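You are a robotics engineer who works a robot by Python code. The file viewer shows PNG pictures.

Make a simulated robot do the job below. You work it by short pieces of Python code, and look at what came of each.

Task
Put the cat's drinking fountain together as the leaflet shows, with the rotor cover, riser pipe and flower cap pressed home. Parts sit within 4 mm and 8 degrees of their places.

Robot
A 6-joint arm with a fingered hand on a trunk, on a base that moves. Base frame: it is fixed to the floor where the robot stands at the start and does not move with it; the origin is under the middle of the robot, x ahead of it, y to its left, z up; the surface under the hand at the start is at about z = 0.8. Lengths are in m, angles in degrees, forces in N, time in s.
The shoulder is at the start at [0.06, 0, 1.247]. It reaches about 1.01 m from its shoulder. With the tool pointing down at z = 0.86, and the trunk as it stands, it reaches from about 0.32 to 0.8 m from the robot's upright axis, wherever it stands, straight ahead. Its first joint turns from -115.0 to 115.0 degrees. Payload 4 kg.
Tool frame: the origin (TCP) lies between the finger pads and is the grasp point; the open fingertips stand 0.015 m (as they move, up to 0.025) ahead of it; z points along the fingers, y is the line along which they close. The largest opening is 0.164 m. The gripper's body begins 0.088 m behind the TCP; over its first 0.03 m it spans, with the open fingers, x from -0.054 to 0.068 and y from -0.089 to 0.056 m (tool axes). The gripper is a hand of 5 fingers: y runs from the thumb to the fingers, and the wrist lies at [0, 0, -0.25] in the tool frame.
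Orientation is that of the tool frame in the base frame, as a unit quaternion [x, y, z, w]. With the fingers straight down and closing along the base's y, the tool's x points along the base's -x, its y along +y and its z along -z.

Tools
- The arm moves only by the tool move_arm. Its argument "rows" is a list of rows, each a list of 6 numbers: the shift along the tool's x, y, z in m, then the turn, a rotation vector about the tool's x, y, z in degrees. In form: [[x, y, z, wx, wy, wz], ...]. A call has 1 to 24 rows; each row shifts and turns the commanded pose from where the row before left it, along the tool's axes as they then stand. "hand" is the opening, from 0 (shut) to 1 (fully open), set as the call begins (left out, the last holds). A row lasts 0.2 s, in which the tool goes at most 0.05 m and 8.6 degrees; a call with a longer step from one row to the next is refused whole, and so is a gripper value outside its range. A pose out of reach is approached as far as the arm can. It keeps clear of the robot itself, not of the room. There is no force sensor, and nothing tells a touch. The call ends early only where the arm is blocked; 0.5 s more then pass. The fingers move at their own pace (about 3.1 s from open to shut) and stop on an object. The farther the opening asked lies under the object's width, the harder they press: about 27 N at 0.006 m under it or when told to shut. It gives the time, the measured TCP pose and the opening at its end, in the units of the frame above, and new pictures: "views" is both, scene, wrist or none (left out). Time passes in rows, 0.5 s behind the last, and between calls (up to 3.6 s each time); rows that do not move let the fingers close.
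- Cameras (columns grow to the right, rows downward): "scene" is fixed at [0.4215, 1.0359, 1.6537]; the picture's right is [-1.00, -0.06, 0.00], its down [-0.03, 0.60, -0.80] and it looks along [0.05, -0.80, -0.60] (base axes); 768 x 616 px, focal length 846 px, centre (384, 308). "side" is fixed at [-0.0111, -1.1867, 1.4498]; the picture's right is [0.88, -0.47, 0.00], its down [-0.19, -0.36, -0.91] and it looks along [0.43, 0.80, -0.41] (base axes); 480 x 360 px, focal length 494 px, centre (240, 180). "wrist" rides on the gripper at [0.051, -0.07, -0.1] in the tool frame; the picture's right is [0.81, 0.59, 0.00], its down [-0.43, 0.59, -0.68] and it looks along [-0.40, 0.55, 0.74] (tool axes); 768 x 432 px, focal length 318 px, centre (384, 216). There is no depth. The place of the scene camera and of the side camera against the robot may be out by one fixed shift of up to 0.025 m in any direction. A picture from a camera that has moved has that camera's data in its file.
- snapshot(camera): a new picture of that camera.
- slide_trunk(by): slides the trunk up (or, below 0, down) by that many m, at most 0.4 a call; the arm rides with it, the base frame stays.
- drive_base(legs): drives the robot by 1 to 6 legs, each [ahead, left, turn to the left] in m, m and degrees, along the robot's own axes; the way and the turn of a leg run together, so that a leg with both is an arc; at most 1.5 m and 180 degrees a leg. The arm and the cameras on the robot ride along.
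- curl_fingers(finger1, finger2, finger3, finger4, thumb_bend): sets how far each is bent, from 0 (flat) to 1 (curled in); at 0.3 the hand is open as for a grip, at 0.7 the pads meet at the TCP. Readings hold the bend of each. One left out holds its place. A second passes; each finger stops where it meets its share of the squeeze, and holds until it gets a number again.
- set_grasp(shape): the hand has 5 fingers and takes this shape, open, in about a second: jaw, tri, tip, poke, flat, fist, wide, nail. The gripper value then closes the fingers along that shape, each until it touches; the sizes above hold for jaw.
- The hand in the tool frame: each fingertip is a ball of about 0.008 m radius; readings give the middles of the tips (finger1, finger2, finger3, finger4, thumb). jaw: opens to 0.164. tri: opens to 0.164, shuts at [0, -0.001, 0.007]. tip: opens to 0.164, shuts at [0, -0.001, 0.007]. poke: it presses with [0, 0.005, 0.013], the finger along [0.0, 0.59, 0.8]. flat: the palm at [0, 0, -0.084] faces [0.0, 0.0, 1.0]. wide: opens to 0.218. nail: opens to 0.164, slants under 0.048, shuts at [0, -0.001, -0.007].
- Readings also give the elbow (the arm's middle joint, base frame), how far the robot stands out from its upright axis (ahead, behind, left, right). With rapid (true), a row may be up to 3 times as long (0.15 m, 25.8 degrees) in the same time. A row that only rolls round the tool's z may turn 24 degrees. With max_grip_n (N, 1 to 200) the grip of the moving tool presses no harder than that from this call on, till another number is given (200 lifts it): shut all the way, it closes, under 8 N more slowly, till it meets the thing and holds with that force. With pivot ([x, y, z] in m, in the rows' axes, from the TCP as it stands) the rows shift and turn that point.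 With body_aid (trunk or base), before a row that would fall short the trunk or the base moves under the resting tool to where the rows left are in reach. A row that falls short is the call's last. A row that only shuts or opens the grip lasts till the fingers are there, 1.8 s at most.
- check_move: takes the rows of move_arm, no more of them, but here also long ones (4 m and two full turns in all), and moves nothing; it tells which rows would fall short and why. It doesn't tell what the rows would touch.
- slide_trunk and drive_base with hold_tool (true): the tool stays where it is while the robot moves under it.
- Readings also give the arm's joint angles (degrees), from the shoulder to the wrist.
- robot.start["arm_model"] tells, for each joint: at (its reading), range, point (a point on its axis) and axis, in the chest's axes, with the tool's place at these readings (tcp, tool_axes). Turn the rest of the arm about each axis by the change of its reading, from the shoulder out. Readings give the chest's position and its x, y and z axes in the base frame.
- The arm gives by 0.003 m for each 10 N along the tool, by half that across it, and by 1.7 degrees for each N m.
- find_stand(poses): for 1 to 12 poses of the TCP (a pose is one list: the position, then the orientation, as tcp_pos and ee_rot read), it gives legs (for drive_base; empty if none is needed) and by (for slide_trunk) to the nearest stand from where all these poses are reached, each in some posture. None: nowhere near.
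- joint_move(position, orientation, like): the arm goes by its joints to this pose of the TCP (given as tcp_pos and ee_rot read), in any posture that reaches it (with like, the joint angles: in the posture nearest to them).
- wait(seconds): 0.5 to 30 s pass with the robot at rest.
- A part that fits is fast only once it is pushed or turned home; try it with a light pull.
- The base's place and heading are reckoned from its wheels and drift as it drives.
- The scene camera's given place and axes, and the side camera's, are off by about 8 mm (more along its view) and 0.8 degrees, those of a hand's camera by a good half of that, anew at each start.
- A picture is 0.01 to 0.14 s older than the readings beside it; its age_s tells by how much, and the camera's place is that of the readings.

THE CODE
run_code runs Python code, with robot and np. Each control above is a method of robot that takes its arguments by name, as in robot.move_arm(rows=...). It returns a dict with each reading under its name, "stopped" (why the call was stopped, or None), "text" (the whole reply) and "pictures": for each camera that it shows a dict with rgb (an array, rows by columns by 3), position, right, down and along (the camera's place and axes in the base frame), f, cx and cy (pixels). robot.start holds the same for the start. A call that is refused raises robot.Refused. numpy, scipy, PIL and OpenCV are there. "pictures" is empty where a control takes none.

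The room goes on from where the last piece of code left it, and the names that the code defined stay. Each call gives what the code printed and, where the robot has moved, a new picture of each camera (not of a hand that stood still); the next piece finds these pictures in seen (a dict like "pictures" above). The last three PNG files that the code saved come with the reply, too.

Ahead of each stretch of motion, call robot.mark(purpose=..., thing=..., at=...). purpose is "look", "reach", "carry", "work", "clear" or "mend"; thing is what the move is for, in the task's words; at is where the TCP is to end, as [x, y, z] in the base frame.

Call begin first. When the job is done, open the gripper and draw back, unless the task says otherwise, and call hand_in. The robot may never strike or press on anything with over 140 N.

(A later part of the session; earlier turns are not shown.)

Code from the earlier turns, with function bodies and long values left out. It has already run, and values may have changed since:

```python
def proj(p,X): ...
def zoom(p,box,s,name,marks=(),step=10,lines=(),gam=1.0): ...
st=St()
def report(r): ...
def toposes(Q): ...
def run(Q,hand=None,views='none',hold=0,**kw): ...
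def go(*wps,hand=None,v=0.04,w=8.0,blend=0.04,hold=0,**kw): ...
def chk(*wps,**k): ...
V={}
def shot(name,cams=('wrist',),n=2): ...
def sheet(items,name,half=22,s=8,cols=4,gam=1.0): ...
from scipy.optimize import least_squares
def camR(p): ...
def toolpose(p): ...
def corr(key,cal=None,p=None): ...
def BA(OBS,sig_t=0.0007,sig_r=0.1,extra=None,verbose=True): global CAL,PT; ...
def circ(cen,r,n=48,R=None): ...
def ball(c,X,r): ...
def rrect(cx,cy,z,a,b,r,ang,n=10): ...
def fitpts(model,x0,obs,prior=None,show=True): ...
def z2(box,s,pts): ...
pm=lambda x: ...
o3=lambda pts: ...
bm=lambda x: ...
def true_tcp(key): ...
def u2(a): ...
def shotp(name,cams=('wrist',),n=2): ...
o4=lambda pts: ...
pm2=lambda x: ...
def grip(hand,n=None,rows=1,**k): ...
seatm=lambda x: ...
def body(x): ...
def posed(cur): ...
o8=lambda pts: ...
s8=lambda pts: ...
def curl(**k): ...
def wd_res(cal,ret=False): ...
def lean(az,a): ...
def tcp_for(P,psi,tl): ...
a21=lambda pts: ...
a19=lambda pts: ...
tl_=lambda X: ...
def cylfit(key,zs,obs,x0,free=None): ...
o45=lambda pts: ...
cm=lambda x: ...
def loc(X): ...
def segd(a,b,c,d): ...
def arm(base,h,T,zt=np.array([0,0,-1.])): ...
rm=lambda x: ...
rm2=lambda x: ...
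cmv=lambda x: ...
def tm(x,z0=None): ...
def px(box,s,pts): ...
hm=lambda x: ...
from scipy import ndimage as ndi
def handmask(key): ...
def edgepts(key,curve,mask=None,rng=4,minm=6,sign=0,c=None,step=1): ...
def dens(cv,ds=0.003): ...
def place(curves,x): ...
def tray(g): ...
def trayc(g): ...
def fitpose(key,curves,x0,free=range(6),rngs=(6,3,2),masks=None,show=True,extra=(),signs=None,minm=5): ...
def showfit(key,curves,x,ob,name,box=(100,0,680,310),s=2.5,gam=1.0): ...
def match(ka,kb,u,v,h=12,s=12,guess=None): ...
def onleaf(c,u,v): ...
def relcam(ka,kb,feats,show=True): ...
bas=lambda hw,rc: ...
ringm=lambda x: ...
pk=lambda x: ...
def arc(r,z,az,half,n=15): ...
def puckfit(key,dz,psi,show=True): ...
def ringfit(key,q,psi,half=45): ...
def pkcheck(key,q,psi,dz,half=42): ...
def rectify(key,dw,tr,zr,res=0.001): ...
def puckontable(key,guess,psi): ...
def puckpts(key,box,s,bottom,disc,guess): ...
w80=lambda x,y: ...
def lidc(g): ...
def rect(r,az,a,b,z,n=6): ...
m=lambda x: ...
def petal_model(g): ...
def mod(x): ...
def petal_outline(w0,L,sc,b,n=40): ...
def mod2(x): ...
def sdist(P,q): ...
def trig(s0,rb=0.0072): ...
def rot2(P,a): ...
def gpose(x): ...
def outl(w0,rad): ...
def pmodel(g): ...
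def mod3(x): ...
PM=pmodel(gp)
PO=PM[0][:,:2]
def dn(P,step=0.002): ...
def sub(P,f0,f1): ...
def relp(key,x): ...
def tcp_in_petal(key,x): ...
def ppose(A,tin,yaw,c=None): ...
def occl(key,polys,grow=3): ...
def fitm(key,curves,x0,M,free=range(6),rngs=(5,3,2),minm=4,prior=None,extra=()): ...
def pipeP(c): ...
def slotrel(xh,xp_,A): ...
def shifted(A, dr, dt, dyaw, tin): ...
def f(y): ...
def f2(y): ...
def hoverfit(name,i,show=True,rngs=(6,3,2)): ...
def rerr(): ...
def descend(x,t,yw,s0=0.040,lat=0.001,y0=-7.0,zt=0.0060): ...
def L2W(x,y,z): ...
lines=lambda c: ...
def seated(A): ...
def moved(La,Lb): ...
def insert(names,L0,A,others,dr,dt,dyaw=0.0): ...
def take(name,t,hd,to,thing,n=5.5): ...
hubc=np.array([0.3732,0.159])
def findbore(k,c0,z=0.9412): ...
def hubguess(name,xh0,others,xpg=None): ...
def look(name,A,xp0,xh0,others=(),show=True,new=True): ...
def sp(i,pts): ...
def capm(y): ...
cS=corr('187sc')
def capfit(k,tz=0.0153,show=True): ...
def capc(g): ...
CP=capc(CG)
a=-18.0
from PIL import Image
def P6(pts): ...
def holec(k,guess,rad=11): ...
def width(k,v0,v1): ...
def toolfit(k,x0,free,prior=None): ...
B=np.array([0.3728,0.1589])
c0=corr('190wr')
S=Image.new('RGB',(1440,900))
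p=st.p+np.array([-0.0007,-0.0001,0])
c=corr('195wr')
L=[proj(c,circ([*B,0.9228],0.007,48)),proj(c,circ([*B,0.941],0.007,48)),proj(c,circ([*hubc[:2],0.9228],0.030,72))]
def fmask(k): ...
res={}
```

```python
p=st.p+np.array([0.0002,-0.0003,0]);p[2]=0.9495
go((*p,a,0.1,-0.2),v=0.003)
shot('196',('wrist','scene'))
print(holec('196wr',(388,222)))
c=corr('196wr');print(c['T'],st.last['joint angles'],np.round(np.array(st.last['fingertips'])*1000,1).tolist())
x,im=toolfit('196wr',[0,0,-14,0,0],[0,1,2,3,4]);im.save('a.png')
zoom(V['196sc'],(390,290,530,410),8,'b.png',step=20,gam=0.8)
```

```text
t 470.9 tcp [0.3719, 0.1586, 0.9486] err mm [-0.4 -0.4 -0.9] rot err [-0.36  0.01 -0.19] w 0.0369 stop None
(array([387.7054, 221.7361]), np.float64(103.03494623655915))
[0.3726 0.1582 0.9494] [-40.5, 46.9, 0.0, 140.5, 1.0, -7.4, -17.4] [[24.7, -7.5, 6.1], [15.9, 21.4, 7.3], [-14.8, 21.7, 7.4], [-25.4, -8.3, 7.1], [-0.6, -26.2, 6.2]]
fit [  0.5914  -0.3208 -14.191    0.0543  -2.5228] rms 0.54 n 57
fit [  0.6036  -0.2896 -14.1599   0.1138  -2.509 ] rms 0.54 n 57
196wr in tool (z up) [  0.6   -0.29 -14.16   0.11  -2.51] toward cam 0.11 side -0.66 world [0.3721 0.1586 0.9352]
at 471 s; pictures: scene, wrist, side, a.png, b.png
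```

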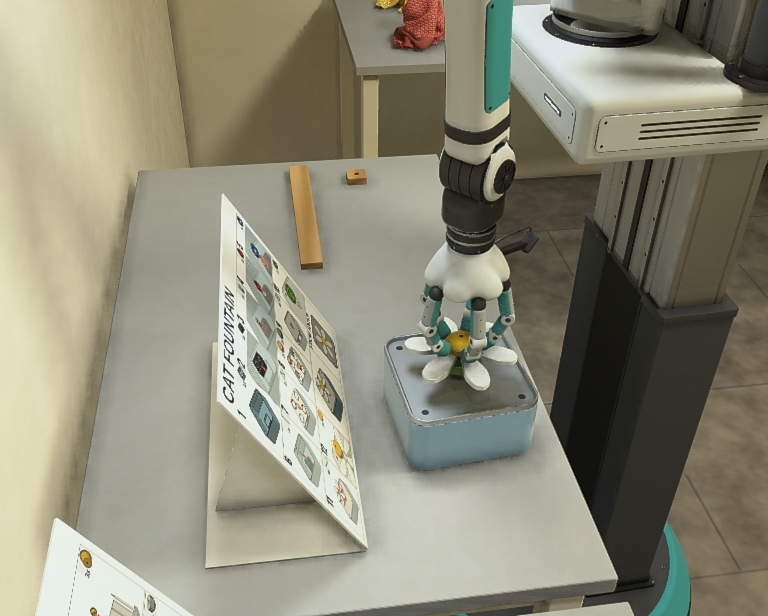

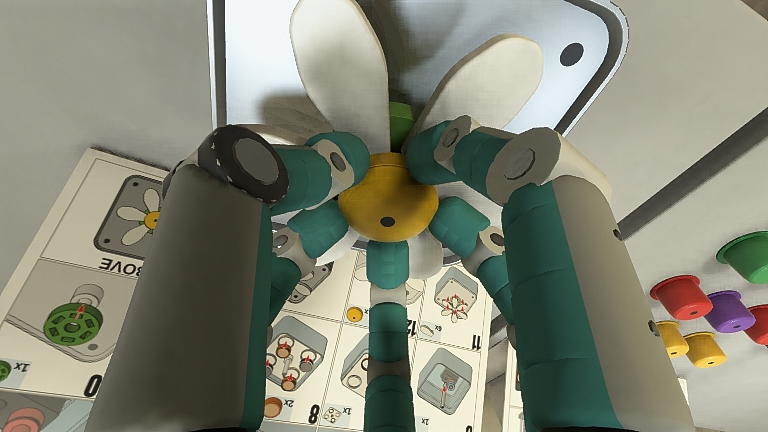

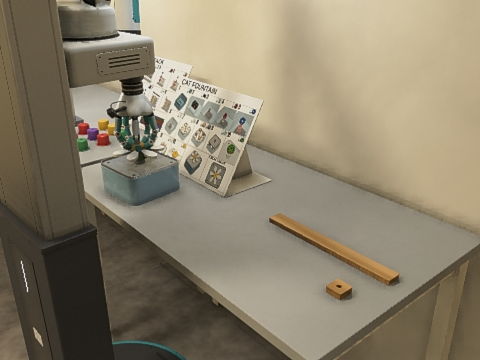

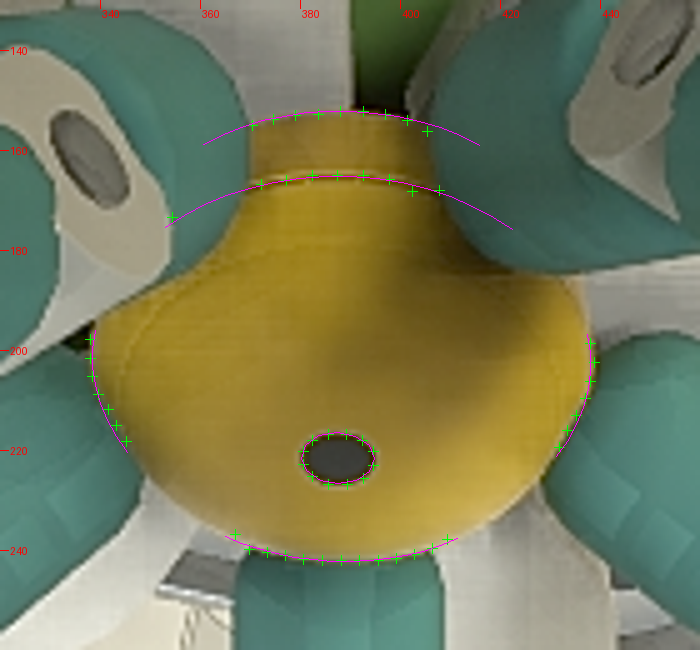

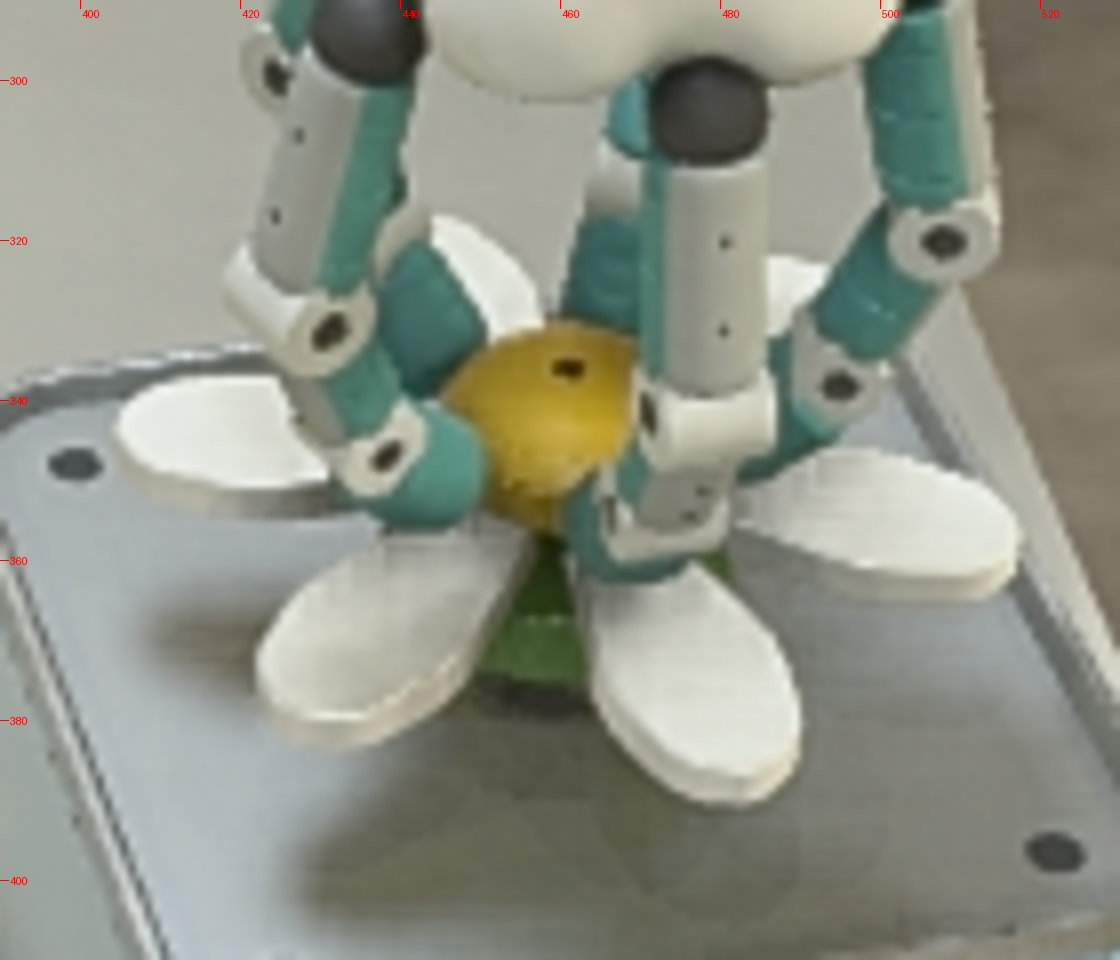

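```python
p=st.p+np.array([0.0002,0.0002,-0.0025])
go((*p,a,0.1,-0.2),v=0.002)
shot('197',('wrist','scene'))
print(holec('197wr',(388,222)))
c=corr('197wr');print(c['T'],st.last['joint angles'],np.round(np.array(st.last['fingertips'])*1000,1).tolist())
x,im=toolfit('197wr',[0,0,-14,0,0],[0,1,2,3,4]);im.save('a.png')
zoom(V['197sc'],(390,290,530,410),8,'b.png',step=20,gam=0.8)
```

```text
t 471.6 tcp [0.3726, 0.159, 0.9471] err mm [ 0.1 -0.2  0.1] rot err [-0.36  0.01 -0.17] w 0.037 stop None
(array([388.8937, 221.6445]), np.float64(104.15594059405942))
[0.3735 0.1573 0.9471] [-40.4, 47.3, 0.0, 140.4, 1.0, -7.7, -17.6] [[25.0, -7.5, 6.4], [15.9, 21.4, 7.3], [-14.1, 21.8, 5.9], [-24.7, -7.4, 6.2], [-0.6, -26.2, 6.2]]
fit [  0.7154  -0.3276 -13.7932   0.3644  -0.8135] rms 0.55 n 56
fit [  0.7708  -0.2856 -13.7277   0.3803  -0.8923] rms 0.56 n 56
197wr in tool (z up) [  0.77  -0.29 -13.73   0.38  -0.89] toward cam 0.21 side -0.79 world [0.3729 0.1577 0.9334]
at 472 s; pictures: scene, wrist, side, a.png, b.png
```

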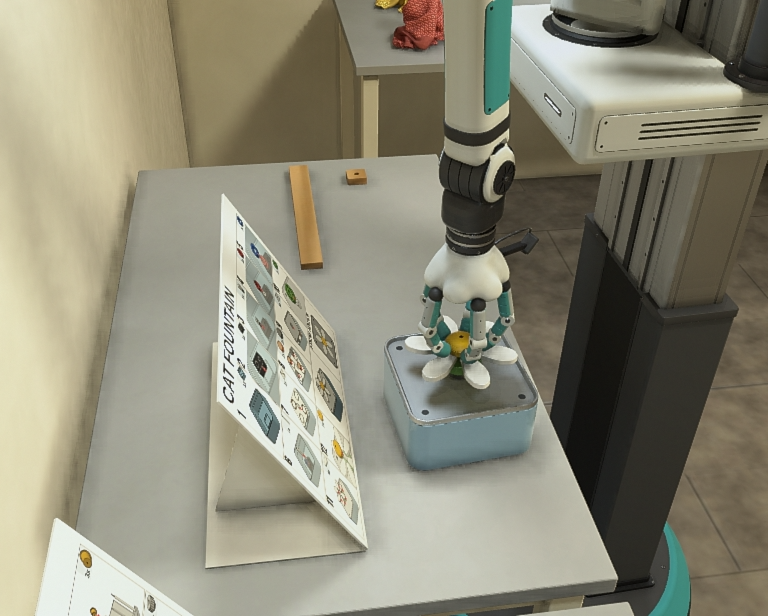

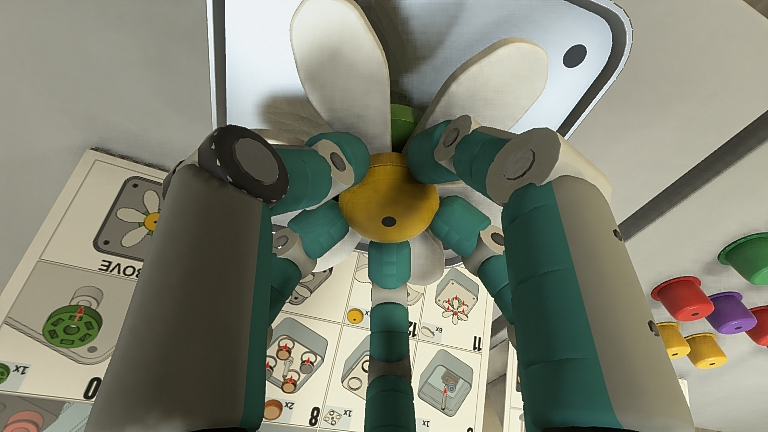

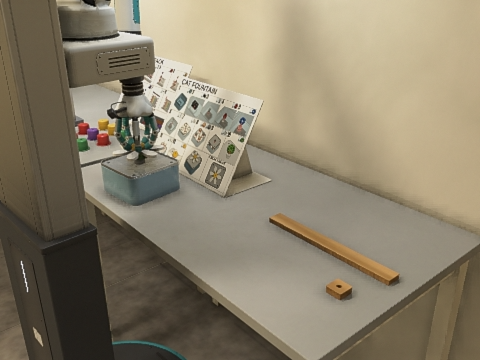

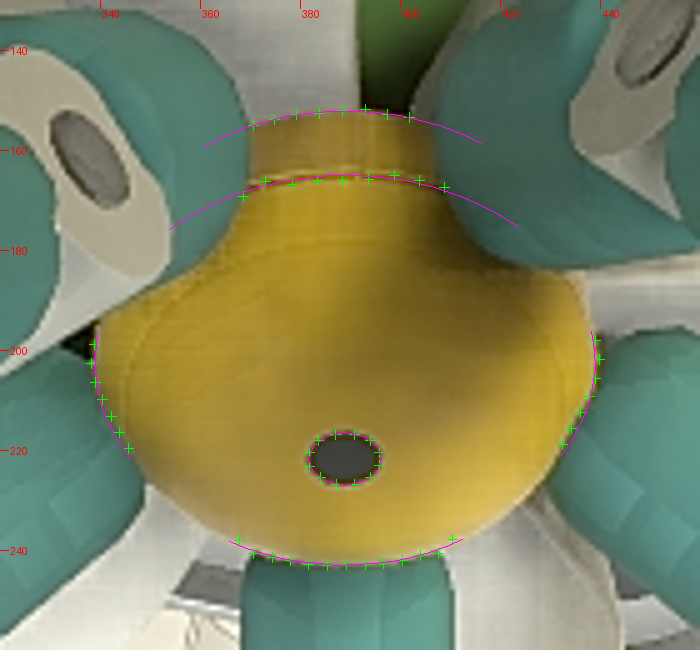

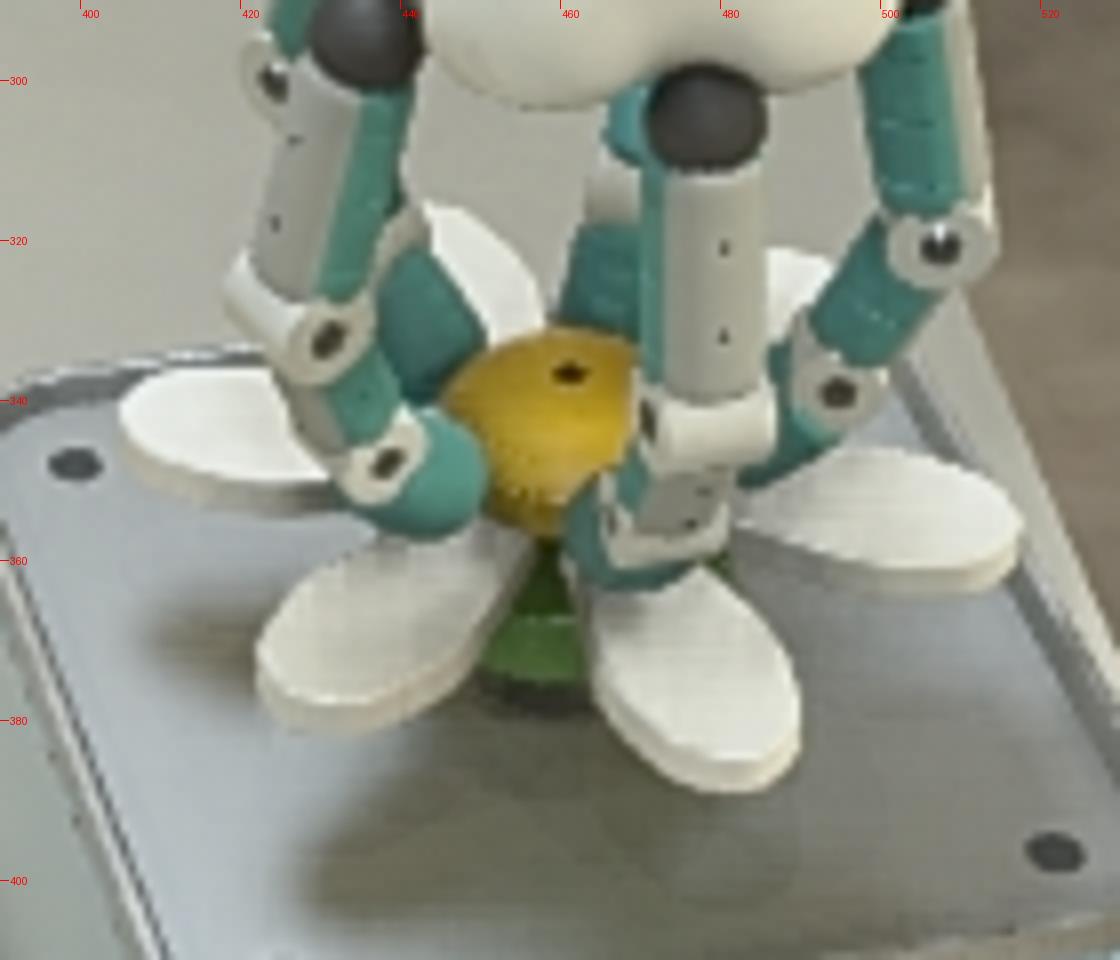

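```python
robot.mark(purpose="clear",thing="flower cap",at=[0.3728,0.1589,0.975])
r=grip(0.29,n=200,rows=1)
shot('198',('wrist','scene'))
print(holec('198wr',(388,222)))
x,im=toolfit('198wr',[0,0,-14,0,0],[0,1,2,3,4]);im.save('a.png')
p=st.p.copy();p[2]=0.976
go((*p,a,0.1,-0.2),v=0.012)
shot('199',('wrist','scene','side'))
x,im=toolfit('199wr',[0,0,-43,0,0],[0,1,2,3,4]);im.save('b.png')
zoom(V['199sc'],(390,290,530,410),8,'c.png',step=20,gam=0.8)
```

```text
t 473.1 tcp [0.3726, 0.1586, 0.9468] err mm [ 0.1 -0.6 -0.2] rot err [-0.34  0.12 -0.19] w 0.0472 stop None
tips [[32.1, -10.3, 6.8], [19.9, 26.2, 6.3], [-19.1, 26.3, 6.8], [-28.3, -9.3, 7.1], [0.0, -30.8, 5.9]] [0.58, 0.58, 0.58, 0.59, 0.59]
(array([388.2895, 223.5121]), np.float64(105.65))
fit [  0.3718  -0.0127 -12.33    -0.1226   0.141 ] rms 0.62 n 65
fit [  0.3613  -0.0155 -12.3389  -0.1166   0.1619] rms 0.61 n 65
198wr in tool (z up) [  0.36  -0.02 -12.34  -0.12   0.16] toward cam 0.2 side -0.3 world [0.373  0.157  0.9345]
t 474.3 tcp [0.3738, 0.1585, 0.9749] err mm [ 1.3 -0.7 -1.1] rot err [-0.34  0.12 -0.17] w 0.048 stop None
fit [  0.2369   0.3407 -41.0408   1.6234   0.2151] rms 0.49 n 64
fit [  0.2306   0.3412 -41.0422   1.6201   0.2383] rms 0.5 n 64
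199wr in tool (z up) [  0.23   0.34 -41.04   1.62   0.24] toward cam 0.41 side 0.01 world [0.3738 0.1587 0.9348]
at 474 s; pictures: scene, wrist, side, a.png, b.png, c.png
```

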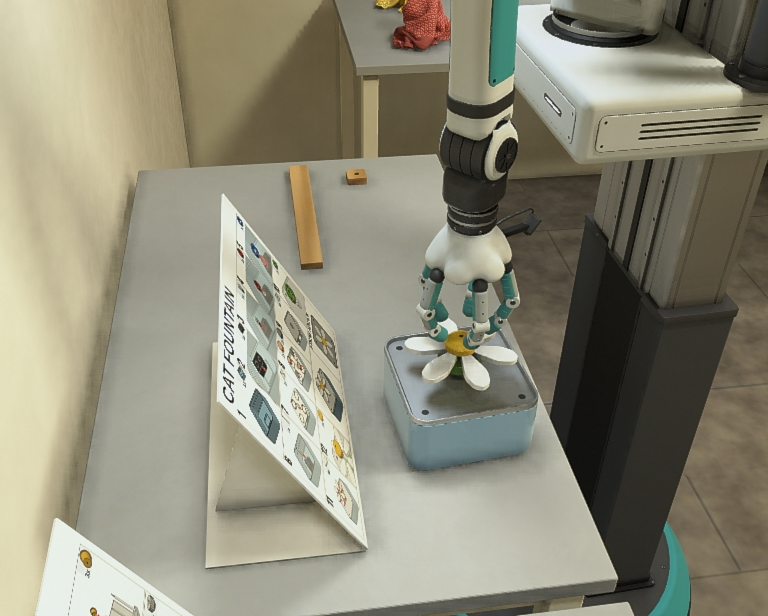

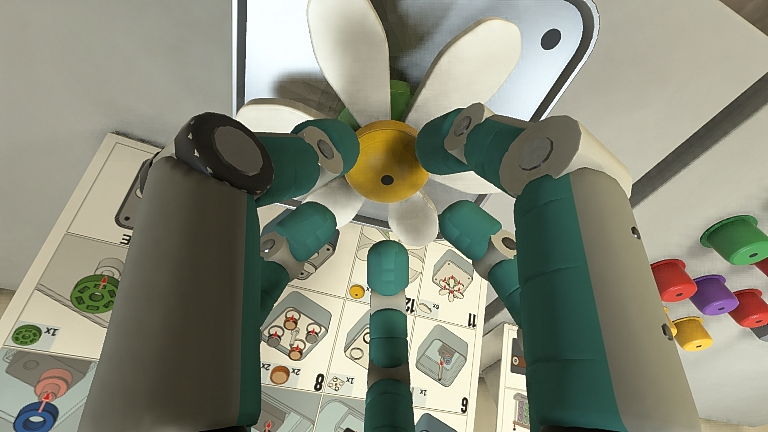

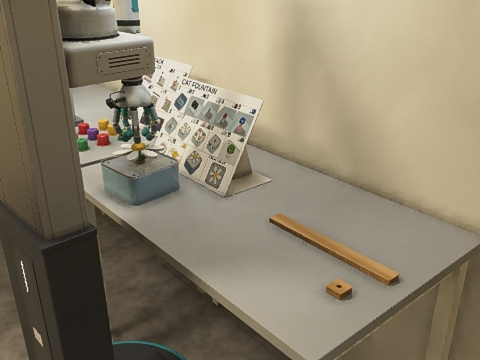

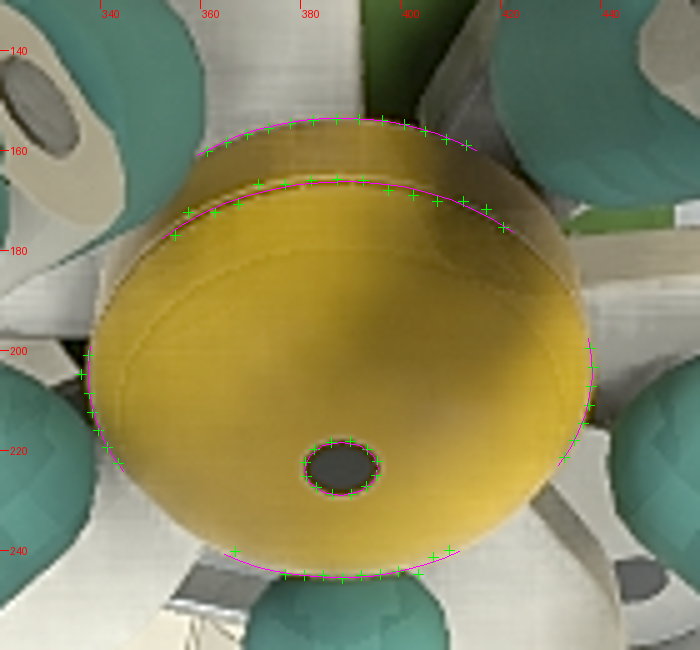

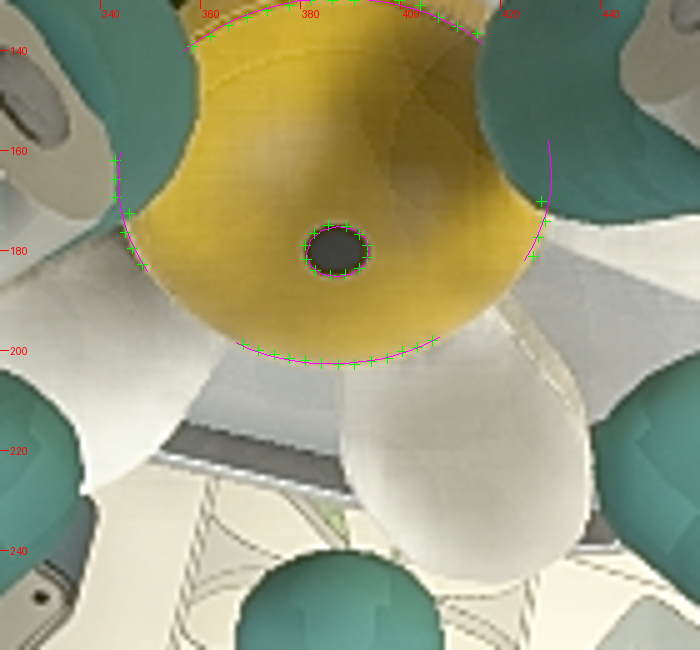

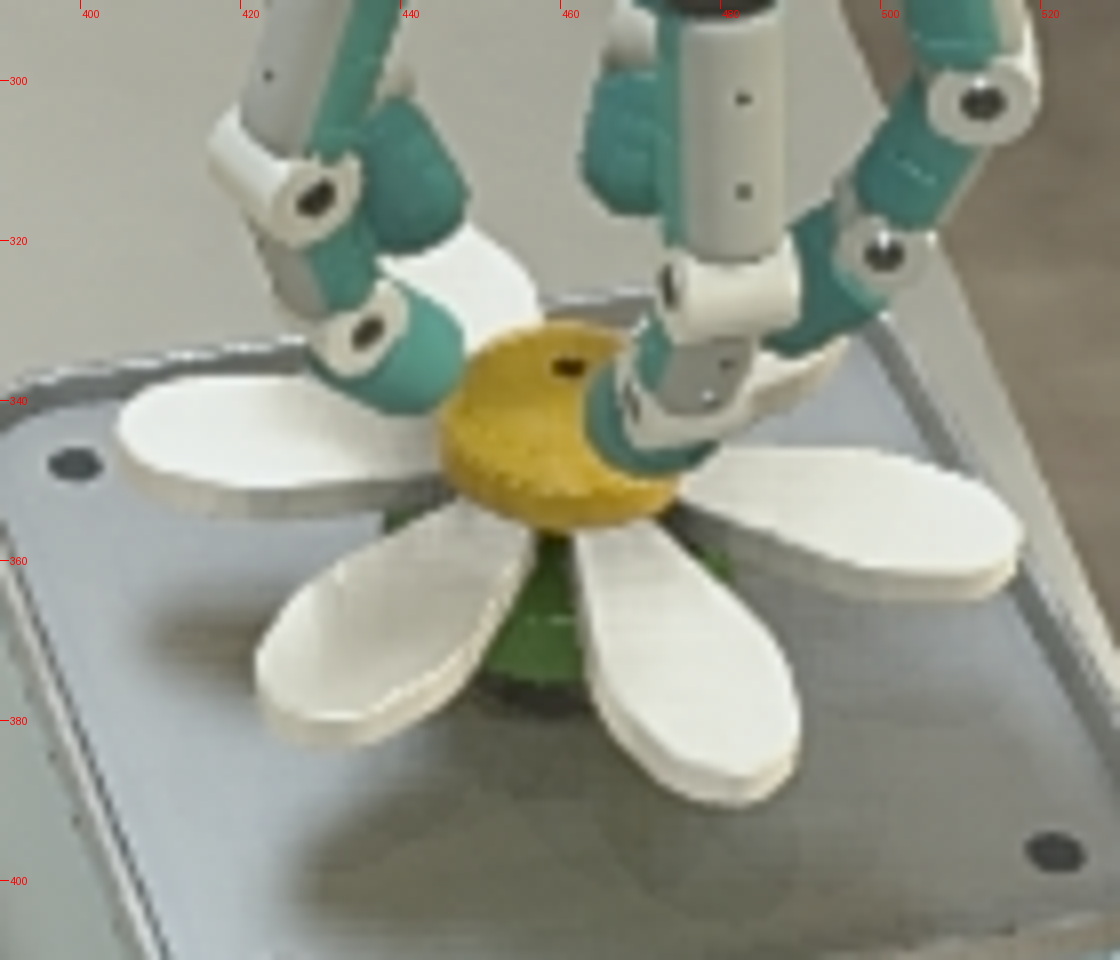

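```python
robot.mark(purpose="work",thing="flower cap",at=[0.3728,0.1589,0.963])
r=grip(0.0,n=200,rows=1)
shot('200',('wrist','scene'))
p=st.p.copy();p[2]=0.961
go((*p,a,0.1,-0.2),v=0.004)
shot('201',('wrist','scene'))
print(np.round(np.array(st.last['fingertips'])*1000,1).tolist())
S=Image.new('RGB',(1400,600))
for j,k in enumerate(['200sc','201sc']):S.paste(zoom(V[k],(390,290,530,410),5,None,step=20,gam=0.8),(700*j,0))
S.save('a.png')
S=Image.new('RGB',(1400,750))
for j,k in enumerate(['200wr','201wr']):S.paste(zoom(V[k],(320,100,460,250),5,None,step=20,gam=0.7),(700*j,0))
S.save('b.png')
```

```text
t 476.6 tcp [0.374, 0.1586, 0.9747] err mm [ 1.5 -0.6 -1.3] rot err [-0.34  0.12 -0.19] w 0.0 stop None
tips [[6.7, -2.1, 9.7], [5.4, 6.6, 8.3], [-3.7, 7.4, 11.0], [-7.0, -1.7, 10.6], [-0.4, -9.2, 8.1]] [0.68, 0.68, 0.66, 0.66, 0.7]
t 478.0 tcp [0.3727, 0.1596, 0.9686] err mm [0.2 0.4 7.6] rot err [-0.04 -0.16 -0.19] w 0.0 stop None
[[6.7, -2.1, 9.7], [5.4, 6.6, 8.3], [-3.9, 6.1, 11.7], [-6.2, -2.4, 10.2], [0.0, -8.5, 7.7]]
at 478 s; pictures: scene, wrist, side, a.png, b.png
```

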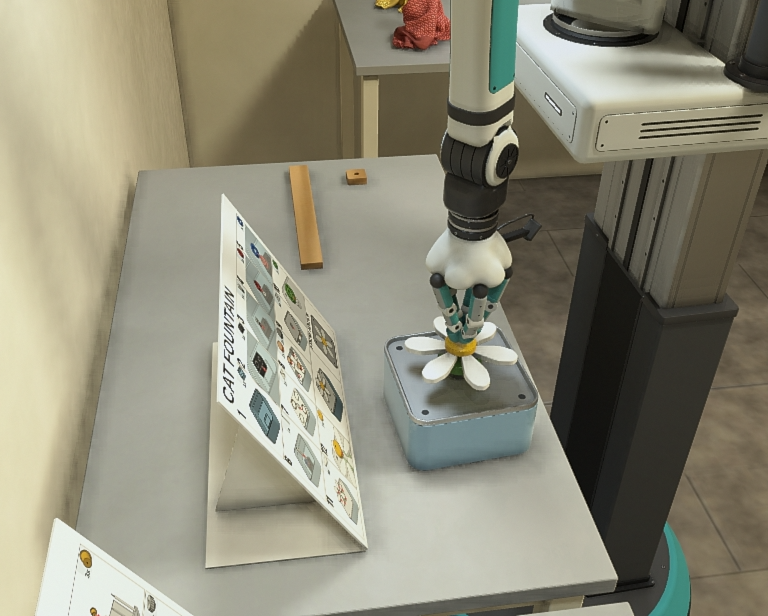

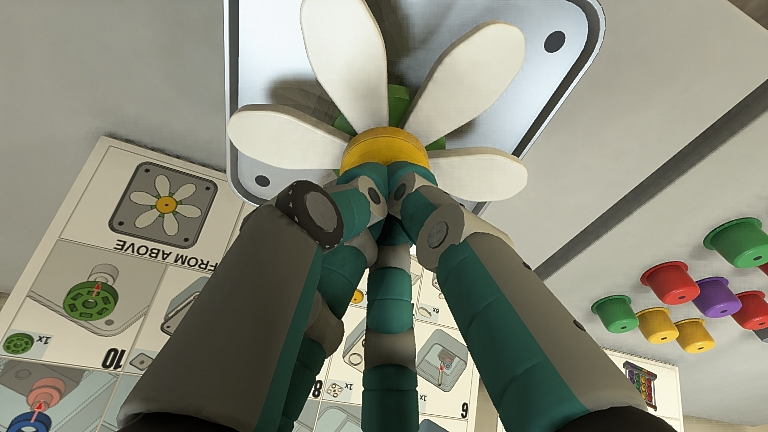

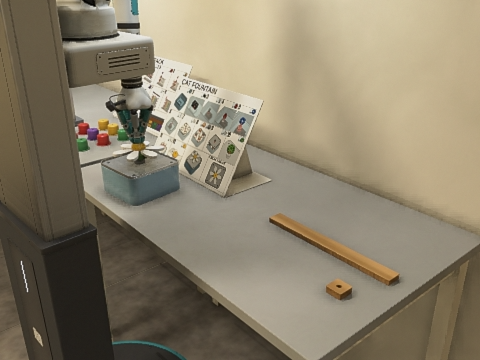

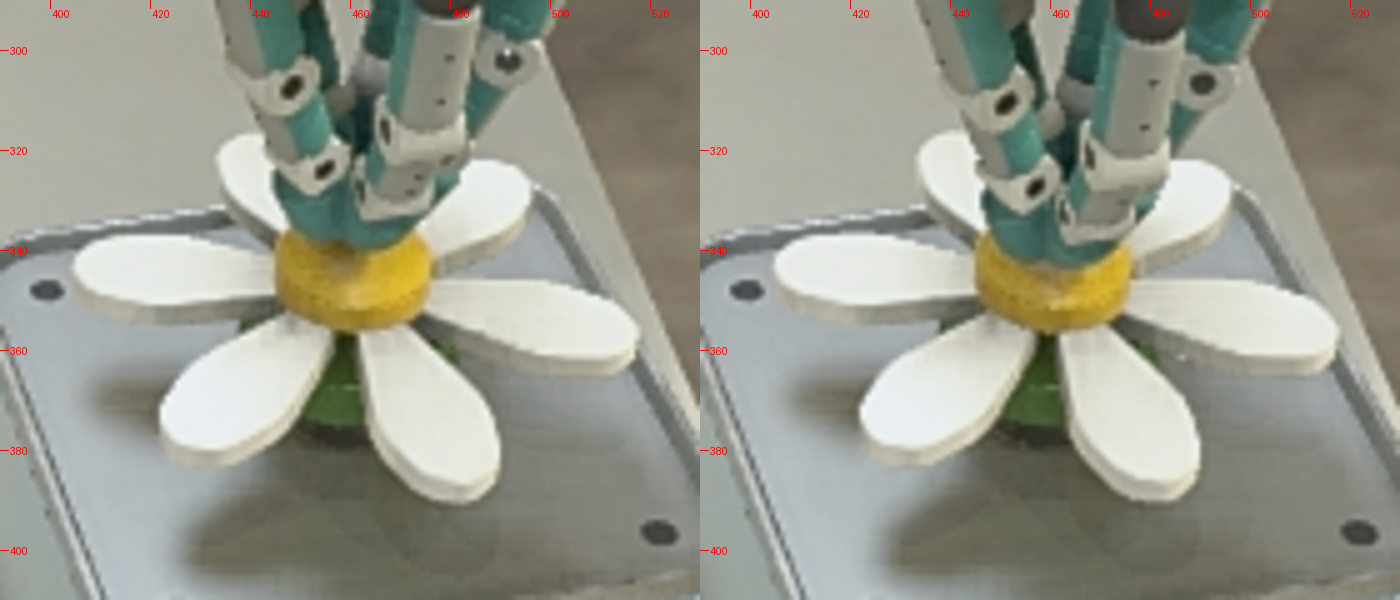

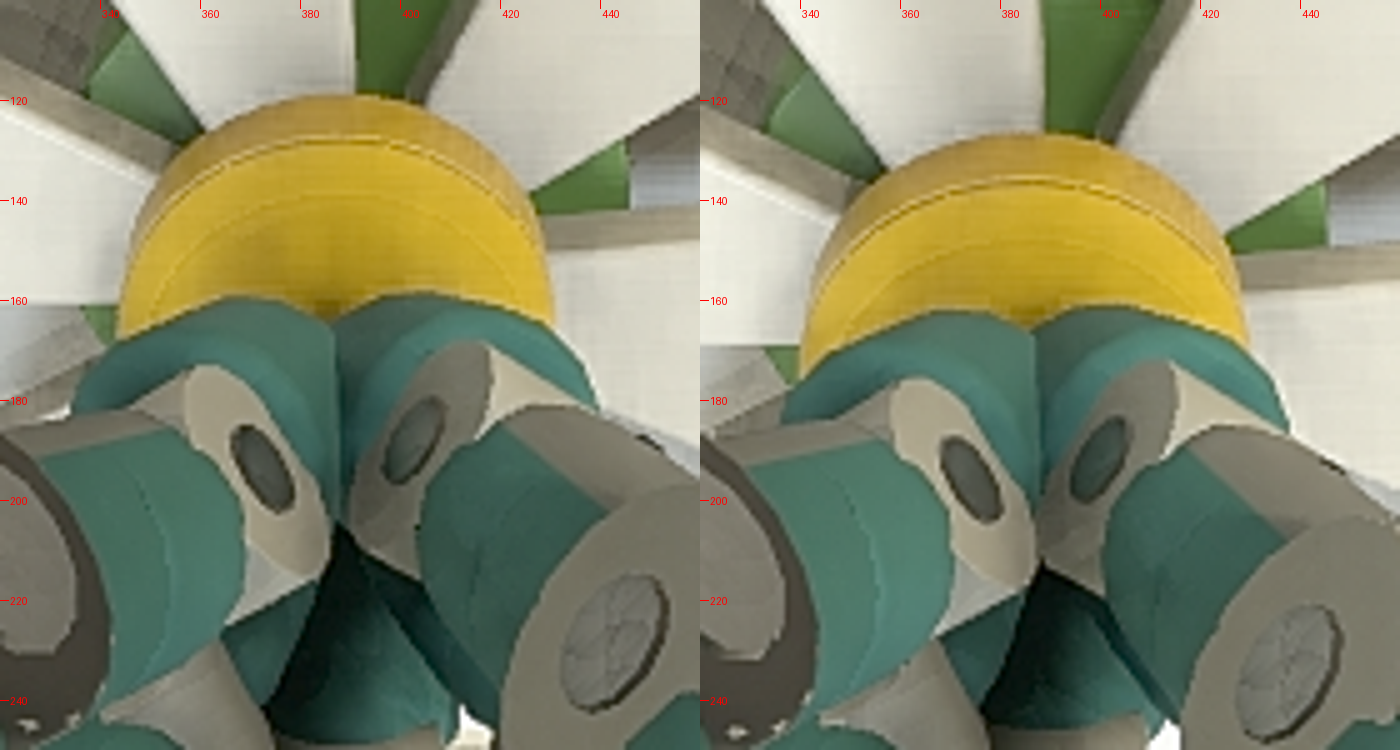

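```python
for t,p_,psi_,tc,er in st.log:
    if np.hypot(p_[0]-0.373,p_[1]-0.159)<0.06 and t<260 and p_[2]<0.99:
        print(t,np.round(p_,4),round(float(psi_),1),tc,'dz',round((tc[2]-p_[2])*1000,1))
```

```text
22.1 [0.3727 0.1639 0.868 ] 17.6 [0.3713 0.1637 0.869 ] dz 1.0
23.5 [0.373  0.1644 0.836 ] 18.3 [0.3722 0.1646 0.8365] dz 0.5
25.4 [0.373  0.1644 0.836 ] 18.3 [0.3739 0.1663 0.8359] dz -0.1
26.9 [0.375  0.1604 0.925 ] 10.0 [0.3731 0.1592 0.9251] dz 0.1
42.6 [0.3672 0.1864 0.889 ] 17.6 [0.3666 0.1892 0.8892] dz 0.2
109.9 [0.3658 0.1866 0.883 ] -126.4 [0.3636 0.1873 0.8832] dz 0.2
111.2 [0.3647 0.1874 0.866 ] -126.4 [0.3628 0.1892 0.865 ] dz -1.0
112.7 [0.3645 0.1866 0.8595] -126.4 [0.3623 0.188  0.8595] dz -0.0
114.2 [0.3648 0.1855 0.851 ] -126.4 [0.362  0.1872 0.8505] dz -0.5
115.8 [0.3648 0.1855 0.851 ] -126.4 [0.3619 0.187  0.8505] dz -0.5
117.0 [0.3648 0.1855 0.885 ] -126.4 [0.3628 0.1863 0.8848] dz -0.2
126.1 [0.3662 0.1852 0.9   ] -126.4 [0.3652 0.185  0.8991] dz -0.9
127.2 [0.3674 0.1851 0.866 ] -126.4 [0.3652 0.1867 0.8661] dz 0.1
128.5 [0.3674 0.1851 0.8505] -126.4 [0.3666 0.1863 0.8512] dz 0.7
129.4 [0.3655 0.1857 0.849 ] -126.4 [0.3647 0.1859 0.8506] dz 1.6
130.7 [0.3655 0.1857 0.8425] -126.4 [0.3635 0.1863 0.8487] dz 6.2
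131.6 [0.3655 0.1857 0.85  ] -126.4 [0.3633 0.185  0.8501] dz 0.1
133.1 [0.3655 0.1857 0.85  ] -126.4 [0.3633 0.1862 0.8498] dz -0.2
134.0 [0.3655 0.1857 0.863 ] -126.4 [0.364  0.1866 0.862 ] dz -1.0
135.8 [0.3661 0.1858 0.863 ] -126.4 [0.3638 0.1857 0.8639] dz 0.9
136.1 [0.3661 0.1858 0.863 ] -126.4 [0.364  0.1857 0.8639] dz 0.9
137.8 [0.3661 0.1858 0.849 ] -126.4 [0.3653 0.1866 0.8627] dz 13.7
139.1 [0.3661 0.1858 0.863 ] -126.4 [0.3654 0.1865 0.8637] dz 0.7
140.0 [0.3661 0.1858 0.8665] -126.4 [0.3641 0.1871 0.8668] dz 0.3
141.1 [0.3661 0.1858 0.8632] -126.4 [0.3647 0.1868 0.8645] dz 1.3
142.0 [0.3661 0.1858 0.8632] -126.4 [0.3647 0.1862 0.862 ] dz -1.2
160.4 [0.3665 0.1845 0.91  ] -126.4 [0.3665 0.1864 0.9102] dz 0.2
161.9 [0.3624 0.1832 0.879 ] -126.4 [0.3638 0.184  0.8787] dz -0.3
163.5 [0.3619 0.183  0.8632] -126.4 [0.3631 0.1842 0.865 ] dz 1.8
164.2 [0.3619 0.183  0.8612] -126.4 [0.3631 0.1843 0.8646] dz 3.4
165.7 [0.3619 0.183  0.8612] -126.4 [0.3622 0.1829 0.8611] dz -0.1
181.3 [0.3741 0.1572 0.936 ] -36.4 [0.3731 0.1576 0.9349] dz -1.1
182.6 [0.3735 0.1574 0.906 ] -36.4 [0.3728 0.1563 0.9058] dz -0.2
183.7 [0.3728 0.1591 0.9035] -36.4 [0.3731 0.1596 0.9038] dz 0.3
185.3 [0.3728 0.1591 0.891 ] -36.4 [0.373  0.16   0.8915] dz 0.5
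186.6 [0.3728 0.1591 0.883 ] -36.4 [0.3712 0.1582 0.8922] dz 9.2
187.7 [0.3728 0.1591 0.895 ] -36.4 [0.372  0.1588 0.8953] dz 0.3
188.8 [0.3728 0.1591 0.8905] -36.4 [0.3732 0.1588 0.8934] dz 2.9
190.2 [0.3728 0.1591 0.8905] -36.4 [0.3726 0.1591 0.891 ] dz 0.5
191.7 [0.3728 0.1591 0.972 ] -36.4 [0.3736 0.1592 0.973 ] dz 1.0
203.1 [0.3721 0.1588 0.97  ] -36.4 [0.3718 0.1595 0.9715] dz 1.5
204.5 [0.3719 0.1578 0.952 ] -37.4 [0.3719 0.1571 0.9511] dz -0.9
205.8 [0.3717 0.1582 0.909 ] -37.6 [0.3709 0.1592 0.9082] dz -0.8
207.4 [0.3717 0.1582 0.898 ] -36.0 [0.3732 0.1594 0.8977] dz -0.3
208.6 [0.3717 0.1582 0.8825] -36.0 [0.3712 0.1577 0.884 ] dz 1.5
209.1 [0.3717 0.1582 0.8812] -36.0 [0.372  0.1582 0.8809] dz -0.3
211.0 [0.3717 0.1582 0.8812] -36.0 [0.3713 0.1587 0.8819] dz 0.7
212.5 [0.3727 0.1592 0.97  ] -36.0 [0.3718 0.159  0.9698] dz -0.2
at 478 s; pictures: none, as the robot has not moved
```

```python
import cv2
def shiftin(k0,k1,box):
    A=cv2.cvtColor(V[k0]['rgb'],cv2.COLOR_RGB2GRAY).astype(np.float32);Bq=cv2.cvtColor(V[k1]['rgb'],cv2.COLOR_RGB2GRAY).astype(np.float32)
    A=ndi.gaussian_filter(A,0.6);Bq=ndi.gaussian_filter(Bq,0.6)
    vv,uu=np.mgrid[box[1]:box[3],box[0]:box[2]]
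    def f(x):return (ndi.map_coordinates(Bq,[vv+x[1],uu+x[0]],order=1)*x[2]+x[3]-A[vv,uu]).ravel()
    return least_squares(f,[0.01,0.01,1,0],loss='soft_l1',f_scale=5).x[:2]
def ybot(k,u0=455,u1=461):
    A=V[k]['rgb'].astype(float)
    y=A[350:362,u0:u1,0].mean(1)
    return np.round(y,0)
for k in ['196sc','197sc','198sc','199sc','200sc','201sc']:
    print(k,ybot(k,458,461),'petal',[np.round(shiftin('199sc',k,b),2).tolist() for b in [(420,372,445,387),(468,378,494,394),(498,350,520,368),(402,336,422,356)]])
print(proj(cS,np.array([[0.373,0.159,0.935],[0.373,0.159,0.934]])))
```

```text
196sc [140. 110.  73.  68.  67.  66.  54.  26.  18.  27.  28.  25.] petal [[0.01, -0.0], [0.04, 0.01], [0.03, 0.01], [-0.01, 0.02]]
197sc [152. 137. 134.  81.  73.  75.  73.  41.  27.  38.  46.  40.] petal [[-0.05, -1.05], [0.18, -1.12], [-0.12, -0.83], [-0.33, -0.95]]
198sc [157. 141.  95.  91.  91.  90.  60.  30.  30.  31.  38.  33.] petal [[-0.14, -0.11], [0.02, 0.06], [0.04, 0.03], [-0.02, -0.02]]
199sc [176. 158. 124. 123. 125. 123.  80.  30.  26.  27.  32.  31.] petal [[0.0, 0.0], [0.0, 0.0], [0.01, 0.01], [0.0, 0.0]]
200sc [187. 168. 135. 135. 135. 133.  86.  31.  27.  28.  33.  33.] petal [[0.02, -0.04], [0.01, 0.01], [0.0, 0.01], [0.01, -0.0]]
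201sc [170. 159. 131. 130. 130. 128.  97.  35.  28.  28.  30.  30.] petal [[0.01, -0.18], [0.01, -0.03], [0.06, -0.08], [0.04, -0.09]]
[[461.9473 345.8514]
 [461.8958 346.4347]]
at 478 s; pictures: none, as the robot has not moved
```

```python
def capworld(k,x0,free=(0,1,2,3,4),span=70,hole=False):
    c=corr(k);cam=c['position']-np.r_[x0[:3]]/1000;azc=np.degrees(np.arctan2(cam[1],cam[0]))
    def arc(r,z,a0,a1,n): return np.array([np.r_[r*u2(azc+t),z] for t in np.linspace(a0,a1,n)])
    cur0=[arc(0.0208,0,-55,55,24),arc(0.0207,0.0086,75,95,6),arc(0.0207,0.0086,-95,-75,6)]
    def model(x): return place(cur0,np.r_[x[:3]/1000,0,x[3:5]])
    x=np.array(x0,float);free=list(free)
    for rng in (4,2,2):
        ob=[]
        for i,cv in enumerate(model(x)):
            pts=edgepts(k,cv,None,rng=rng,minm=4)
            if pts:ob.append((k,i,pts))
        def full(y):
            z=x.copy();z[free]=y;return z
        x=full(fitpts(lambda y:model(full(y)),x[free],ob,show=False))
    print(k,np.round(x,2));return x
xs={}
for k in ['200wr','201wr']:
    xs[k]=capworld(k,[373.5,158.7,934.5,0,0],free=(0,1,2))
S=Image.new('RGB',(1500,900))
for j,k in enumerate(['200wr','201wr']):
    c=corr(k);x=xs[k]
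    S.paste(zoom(V[k],(336,105,436,185),7.5,None,step=20,gam=0.8,lines=[proj(c,q) for q in place(CP[:3],np.r_[x[:3]/1000,0,0,0])]),(750*j,0))
    S.paste(zoom(V[k[:3]+'sc'],(436,330,486,362),15,None,step=10,gam=0.8).crop((0,150,750,450)),(750*j,600))
S.save('a.png')
# side-wall height (rim -> shoulder -> ring) along the centre column
for k in ['199wr','200wr','201wr']:
    A=V[k]['rgb'].astype(float)[:,383:391].mean(1)
    g=np.linalg.norm(np.diff(A,axis=0),axis=1)
    print(k,[(v+1,int(g[v])) for v in range(112,156) if g[v]>5])
```

```text
200wr [372.8  158.31 936.64   0.     0.  ]
201wr [373.42 157.08 934.34   0.     0.  ]
199wr [(113, 11), (115, 9), (117, 10), (118, 11), (119, 17), (120, 67), (121, 18), (122, 9), (123, 7), (124, 5), (127, 7), (128, 44), (129, 82), (130, 88), (131, 21), (137, 6), (138, 7), (140, 22), (141, 7), (144, 7), (146, 5), (148, 9), (150, 5)]
200wr [(113, 7), (115, 15), (116, 17), (117, 13), (118, 23), (119, 57), (120, 18), (121, 5), (122, 5), (127, 50), (128, 73), (129, 64), (130, 9), (133, 5), (135, 6), (138, 8), (139, 24), (140, 8), (141, 6), (143, 5), (147, 6), (149, 7), (153, 7), (156, 8)]
201wr [(115, 6), (119, 7), (121, 9), (123, 7), (124, 13), (125, 11), (126, 29), (127, 24), (128, 16), (129, 5), (130, 6), (134, 9), (135, 68), (136, 101), (137, 66), (138, 19), (139, 10), (141, 9), (145, 7), (148, 15), (149, 5), (151, 7), (155, 13)]
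at 478 s; pictures: a.png
```

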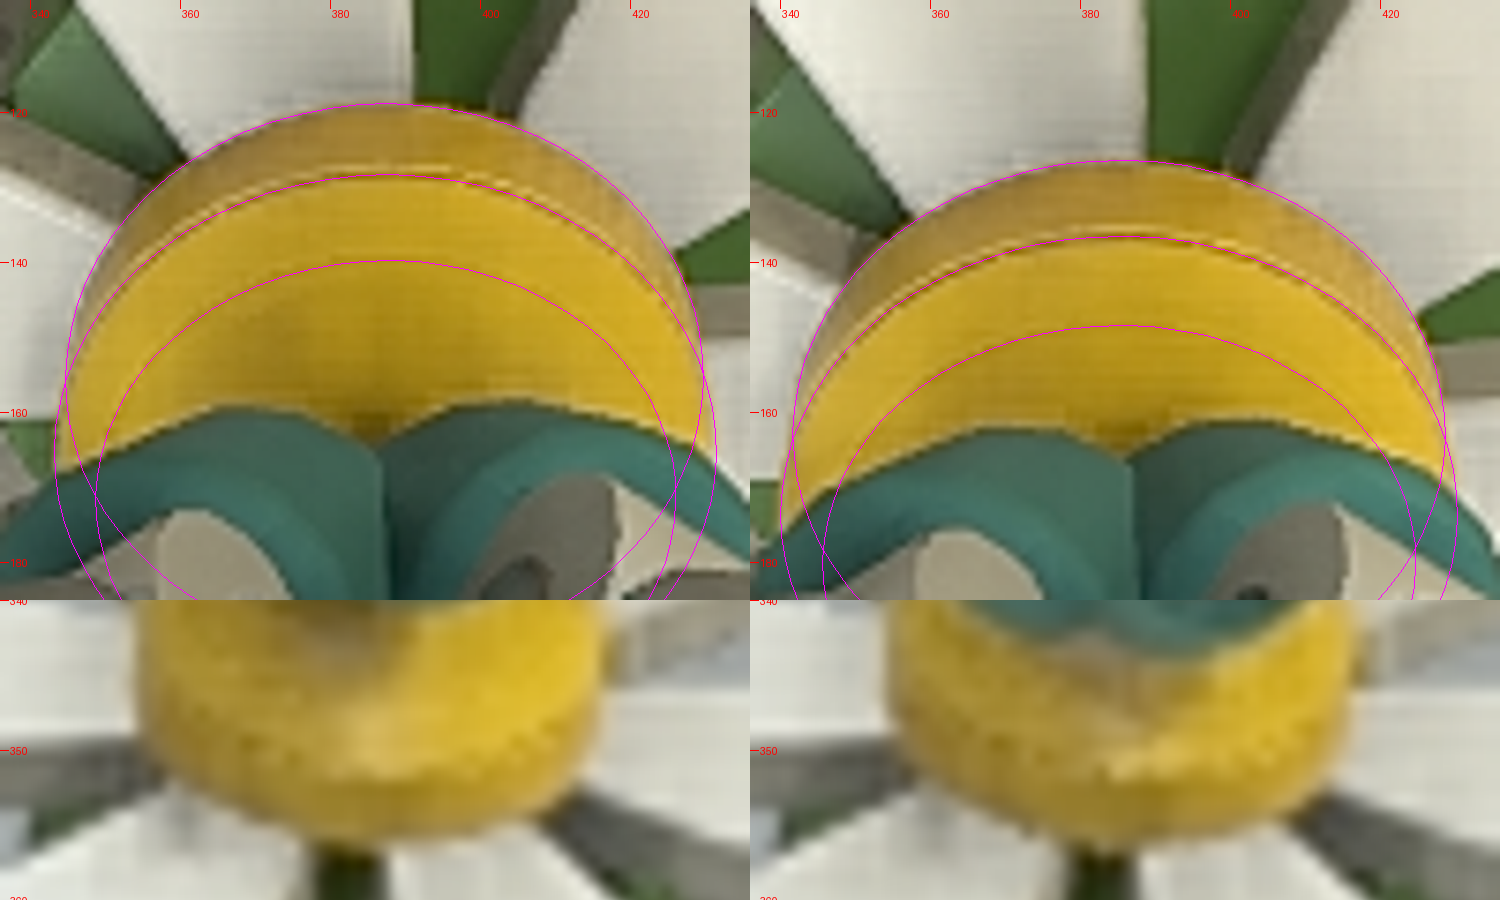

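```python
p=st.p.copy();p[2]=0.9572
go((*p,a,0.1,-0.2),v=0.003,hold=2)
shot('202',('wrist','scene'))
print(np.round(np.array(st.last['fingertips'])*1000,1).tolist())
for k in ['200sc','201sc','202sc']:
    print(k,ybot(k,458,461),'petal',[np.round(shiftin('199sc',k,b),2).tolist() for b in [(420,372,445,387),(468,378,494,394),(498,350,520,368),(402,336,422,356)]])
S=Image.new('RGB',(1400,600))
for j,k in enumerate(['201sc','202sc']):S.paste(zoom(V[k],(390,290,530,410),5,None,step=20,gam=0.8),(700*j,0))
S.save('a.png')
S=Image.new('RGB',(1400,750))
for j,k in enumerate(['201wr','202wr']):S.paste(zoom(V[k],(320,100,460,250),5,None,step=20,gam=0.7),(700*j,0))
S.save('b.png')
```

```text
t 479.1 tcp [0.3728, 0.1595, 0.9684] err mm [ 0.3  0.3 11.2] rot err [ 0.06 -0.29 -0.19] w 0.0 stop None
[[5.9, -2.8, 10.5], [5.4, 6.6, 8.3], [-3.9, 6.1, 11.7], [-6.2, -2.4, 10.2], [0.0, -8.5, 7.7]]
200sc [187. 168. 135. 135. 135. 133.  86.  31.  27.  28.  33.  33.] petal [[0.02, -0.04], [0.01, 0.01], [0.0, 0.01], [0.01, -0.0]]
201sc [170. 159. 131. 130. 130. 128.  97.  35.  28.  28.  30.  30.] petal [[0.01, -0.18], [0.01, -0.03], [0.06, -0.08], [0.04, -0.09]]
202sc [169. 158. 132. 130. 130. 128.  98.  35.  27.  29.  33.  33.] petal [[0.08, -0.55], [0.0, -0.18], [0.02, -0.35], [-0.04, -0.24]]
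at 479 s; pictures: scene, wrist, side, a.png, b.png
```

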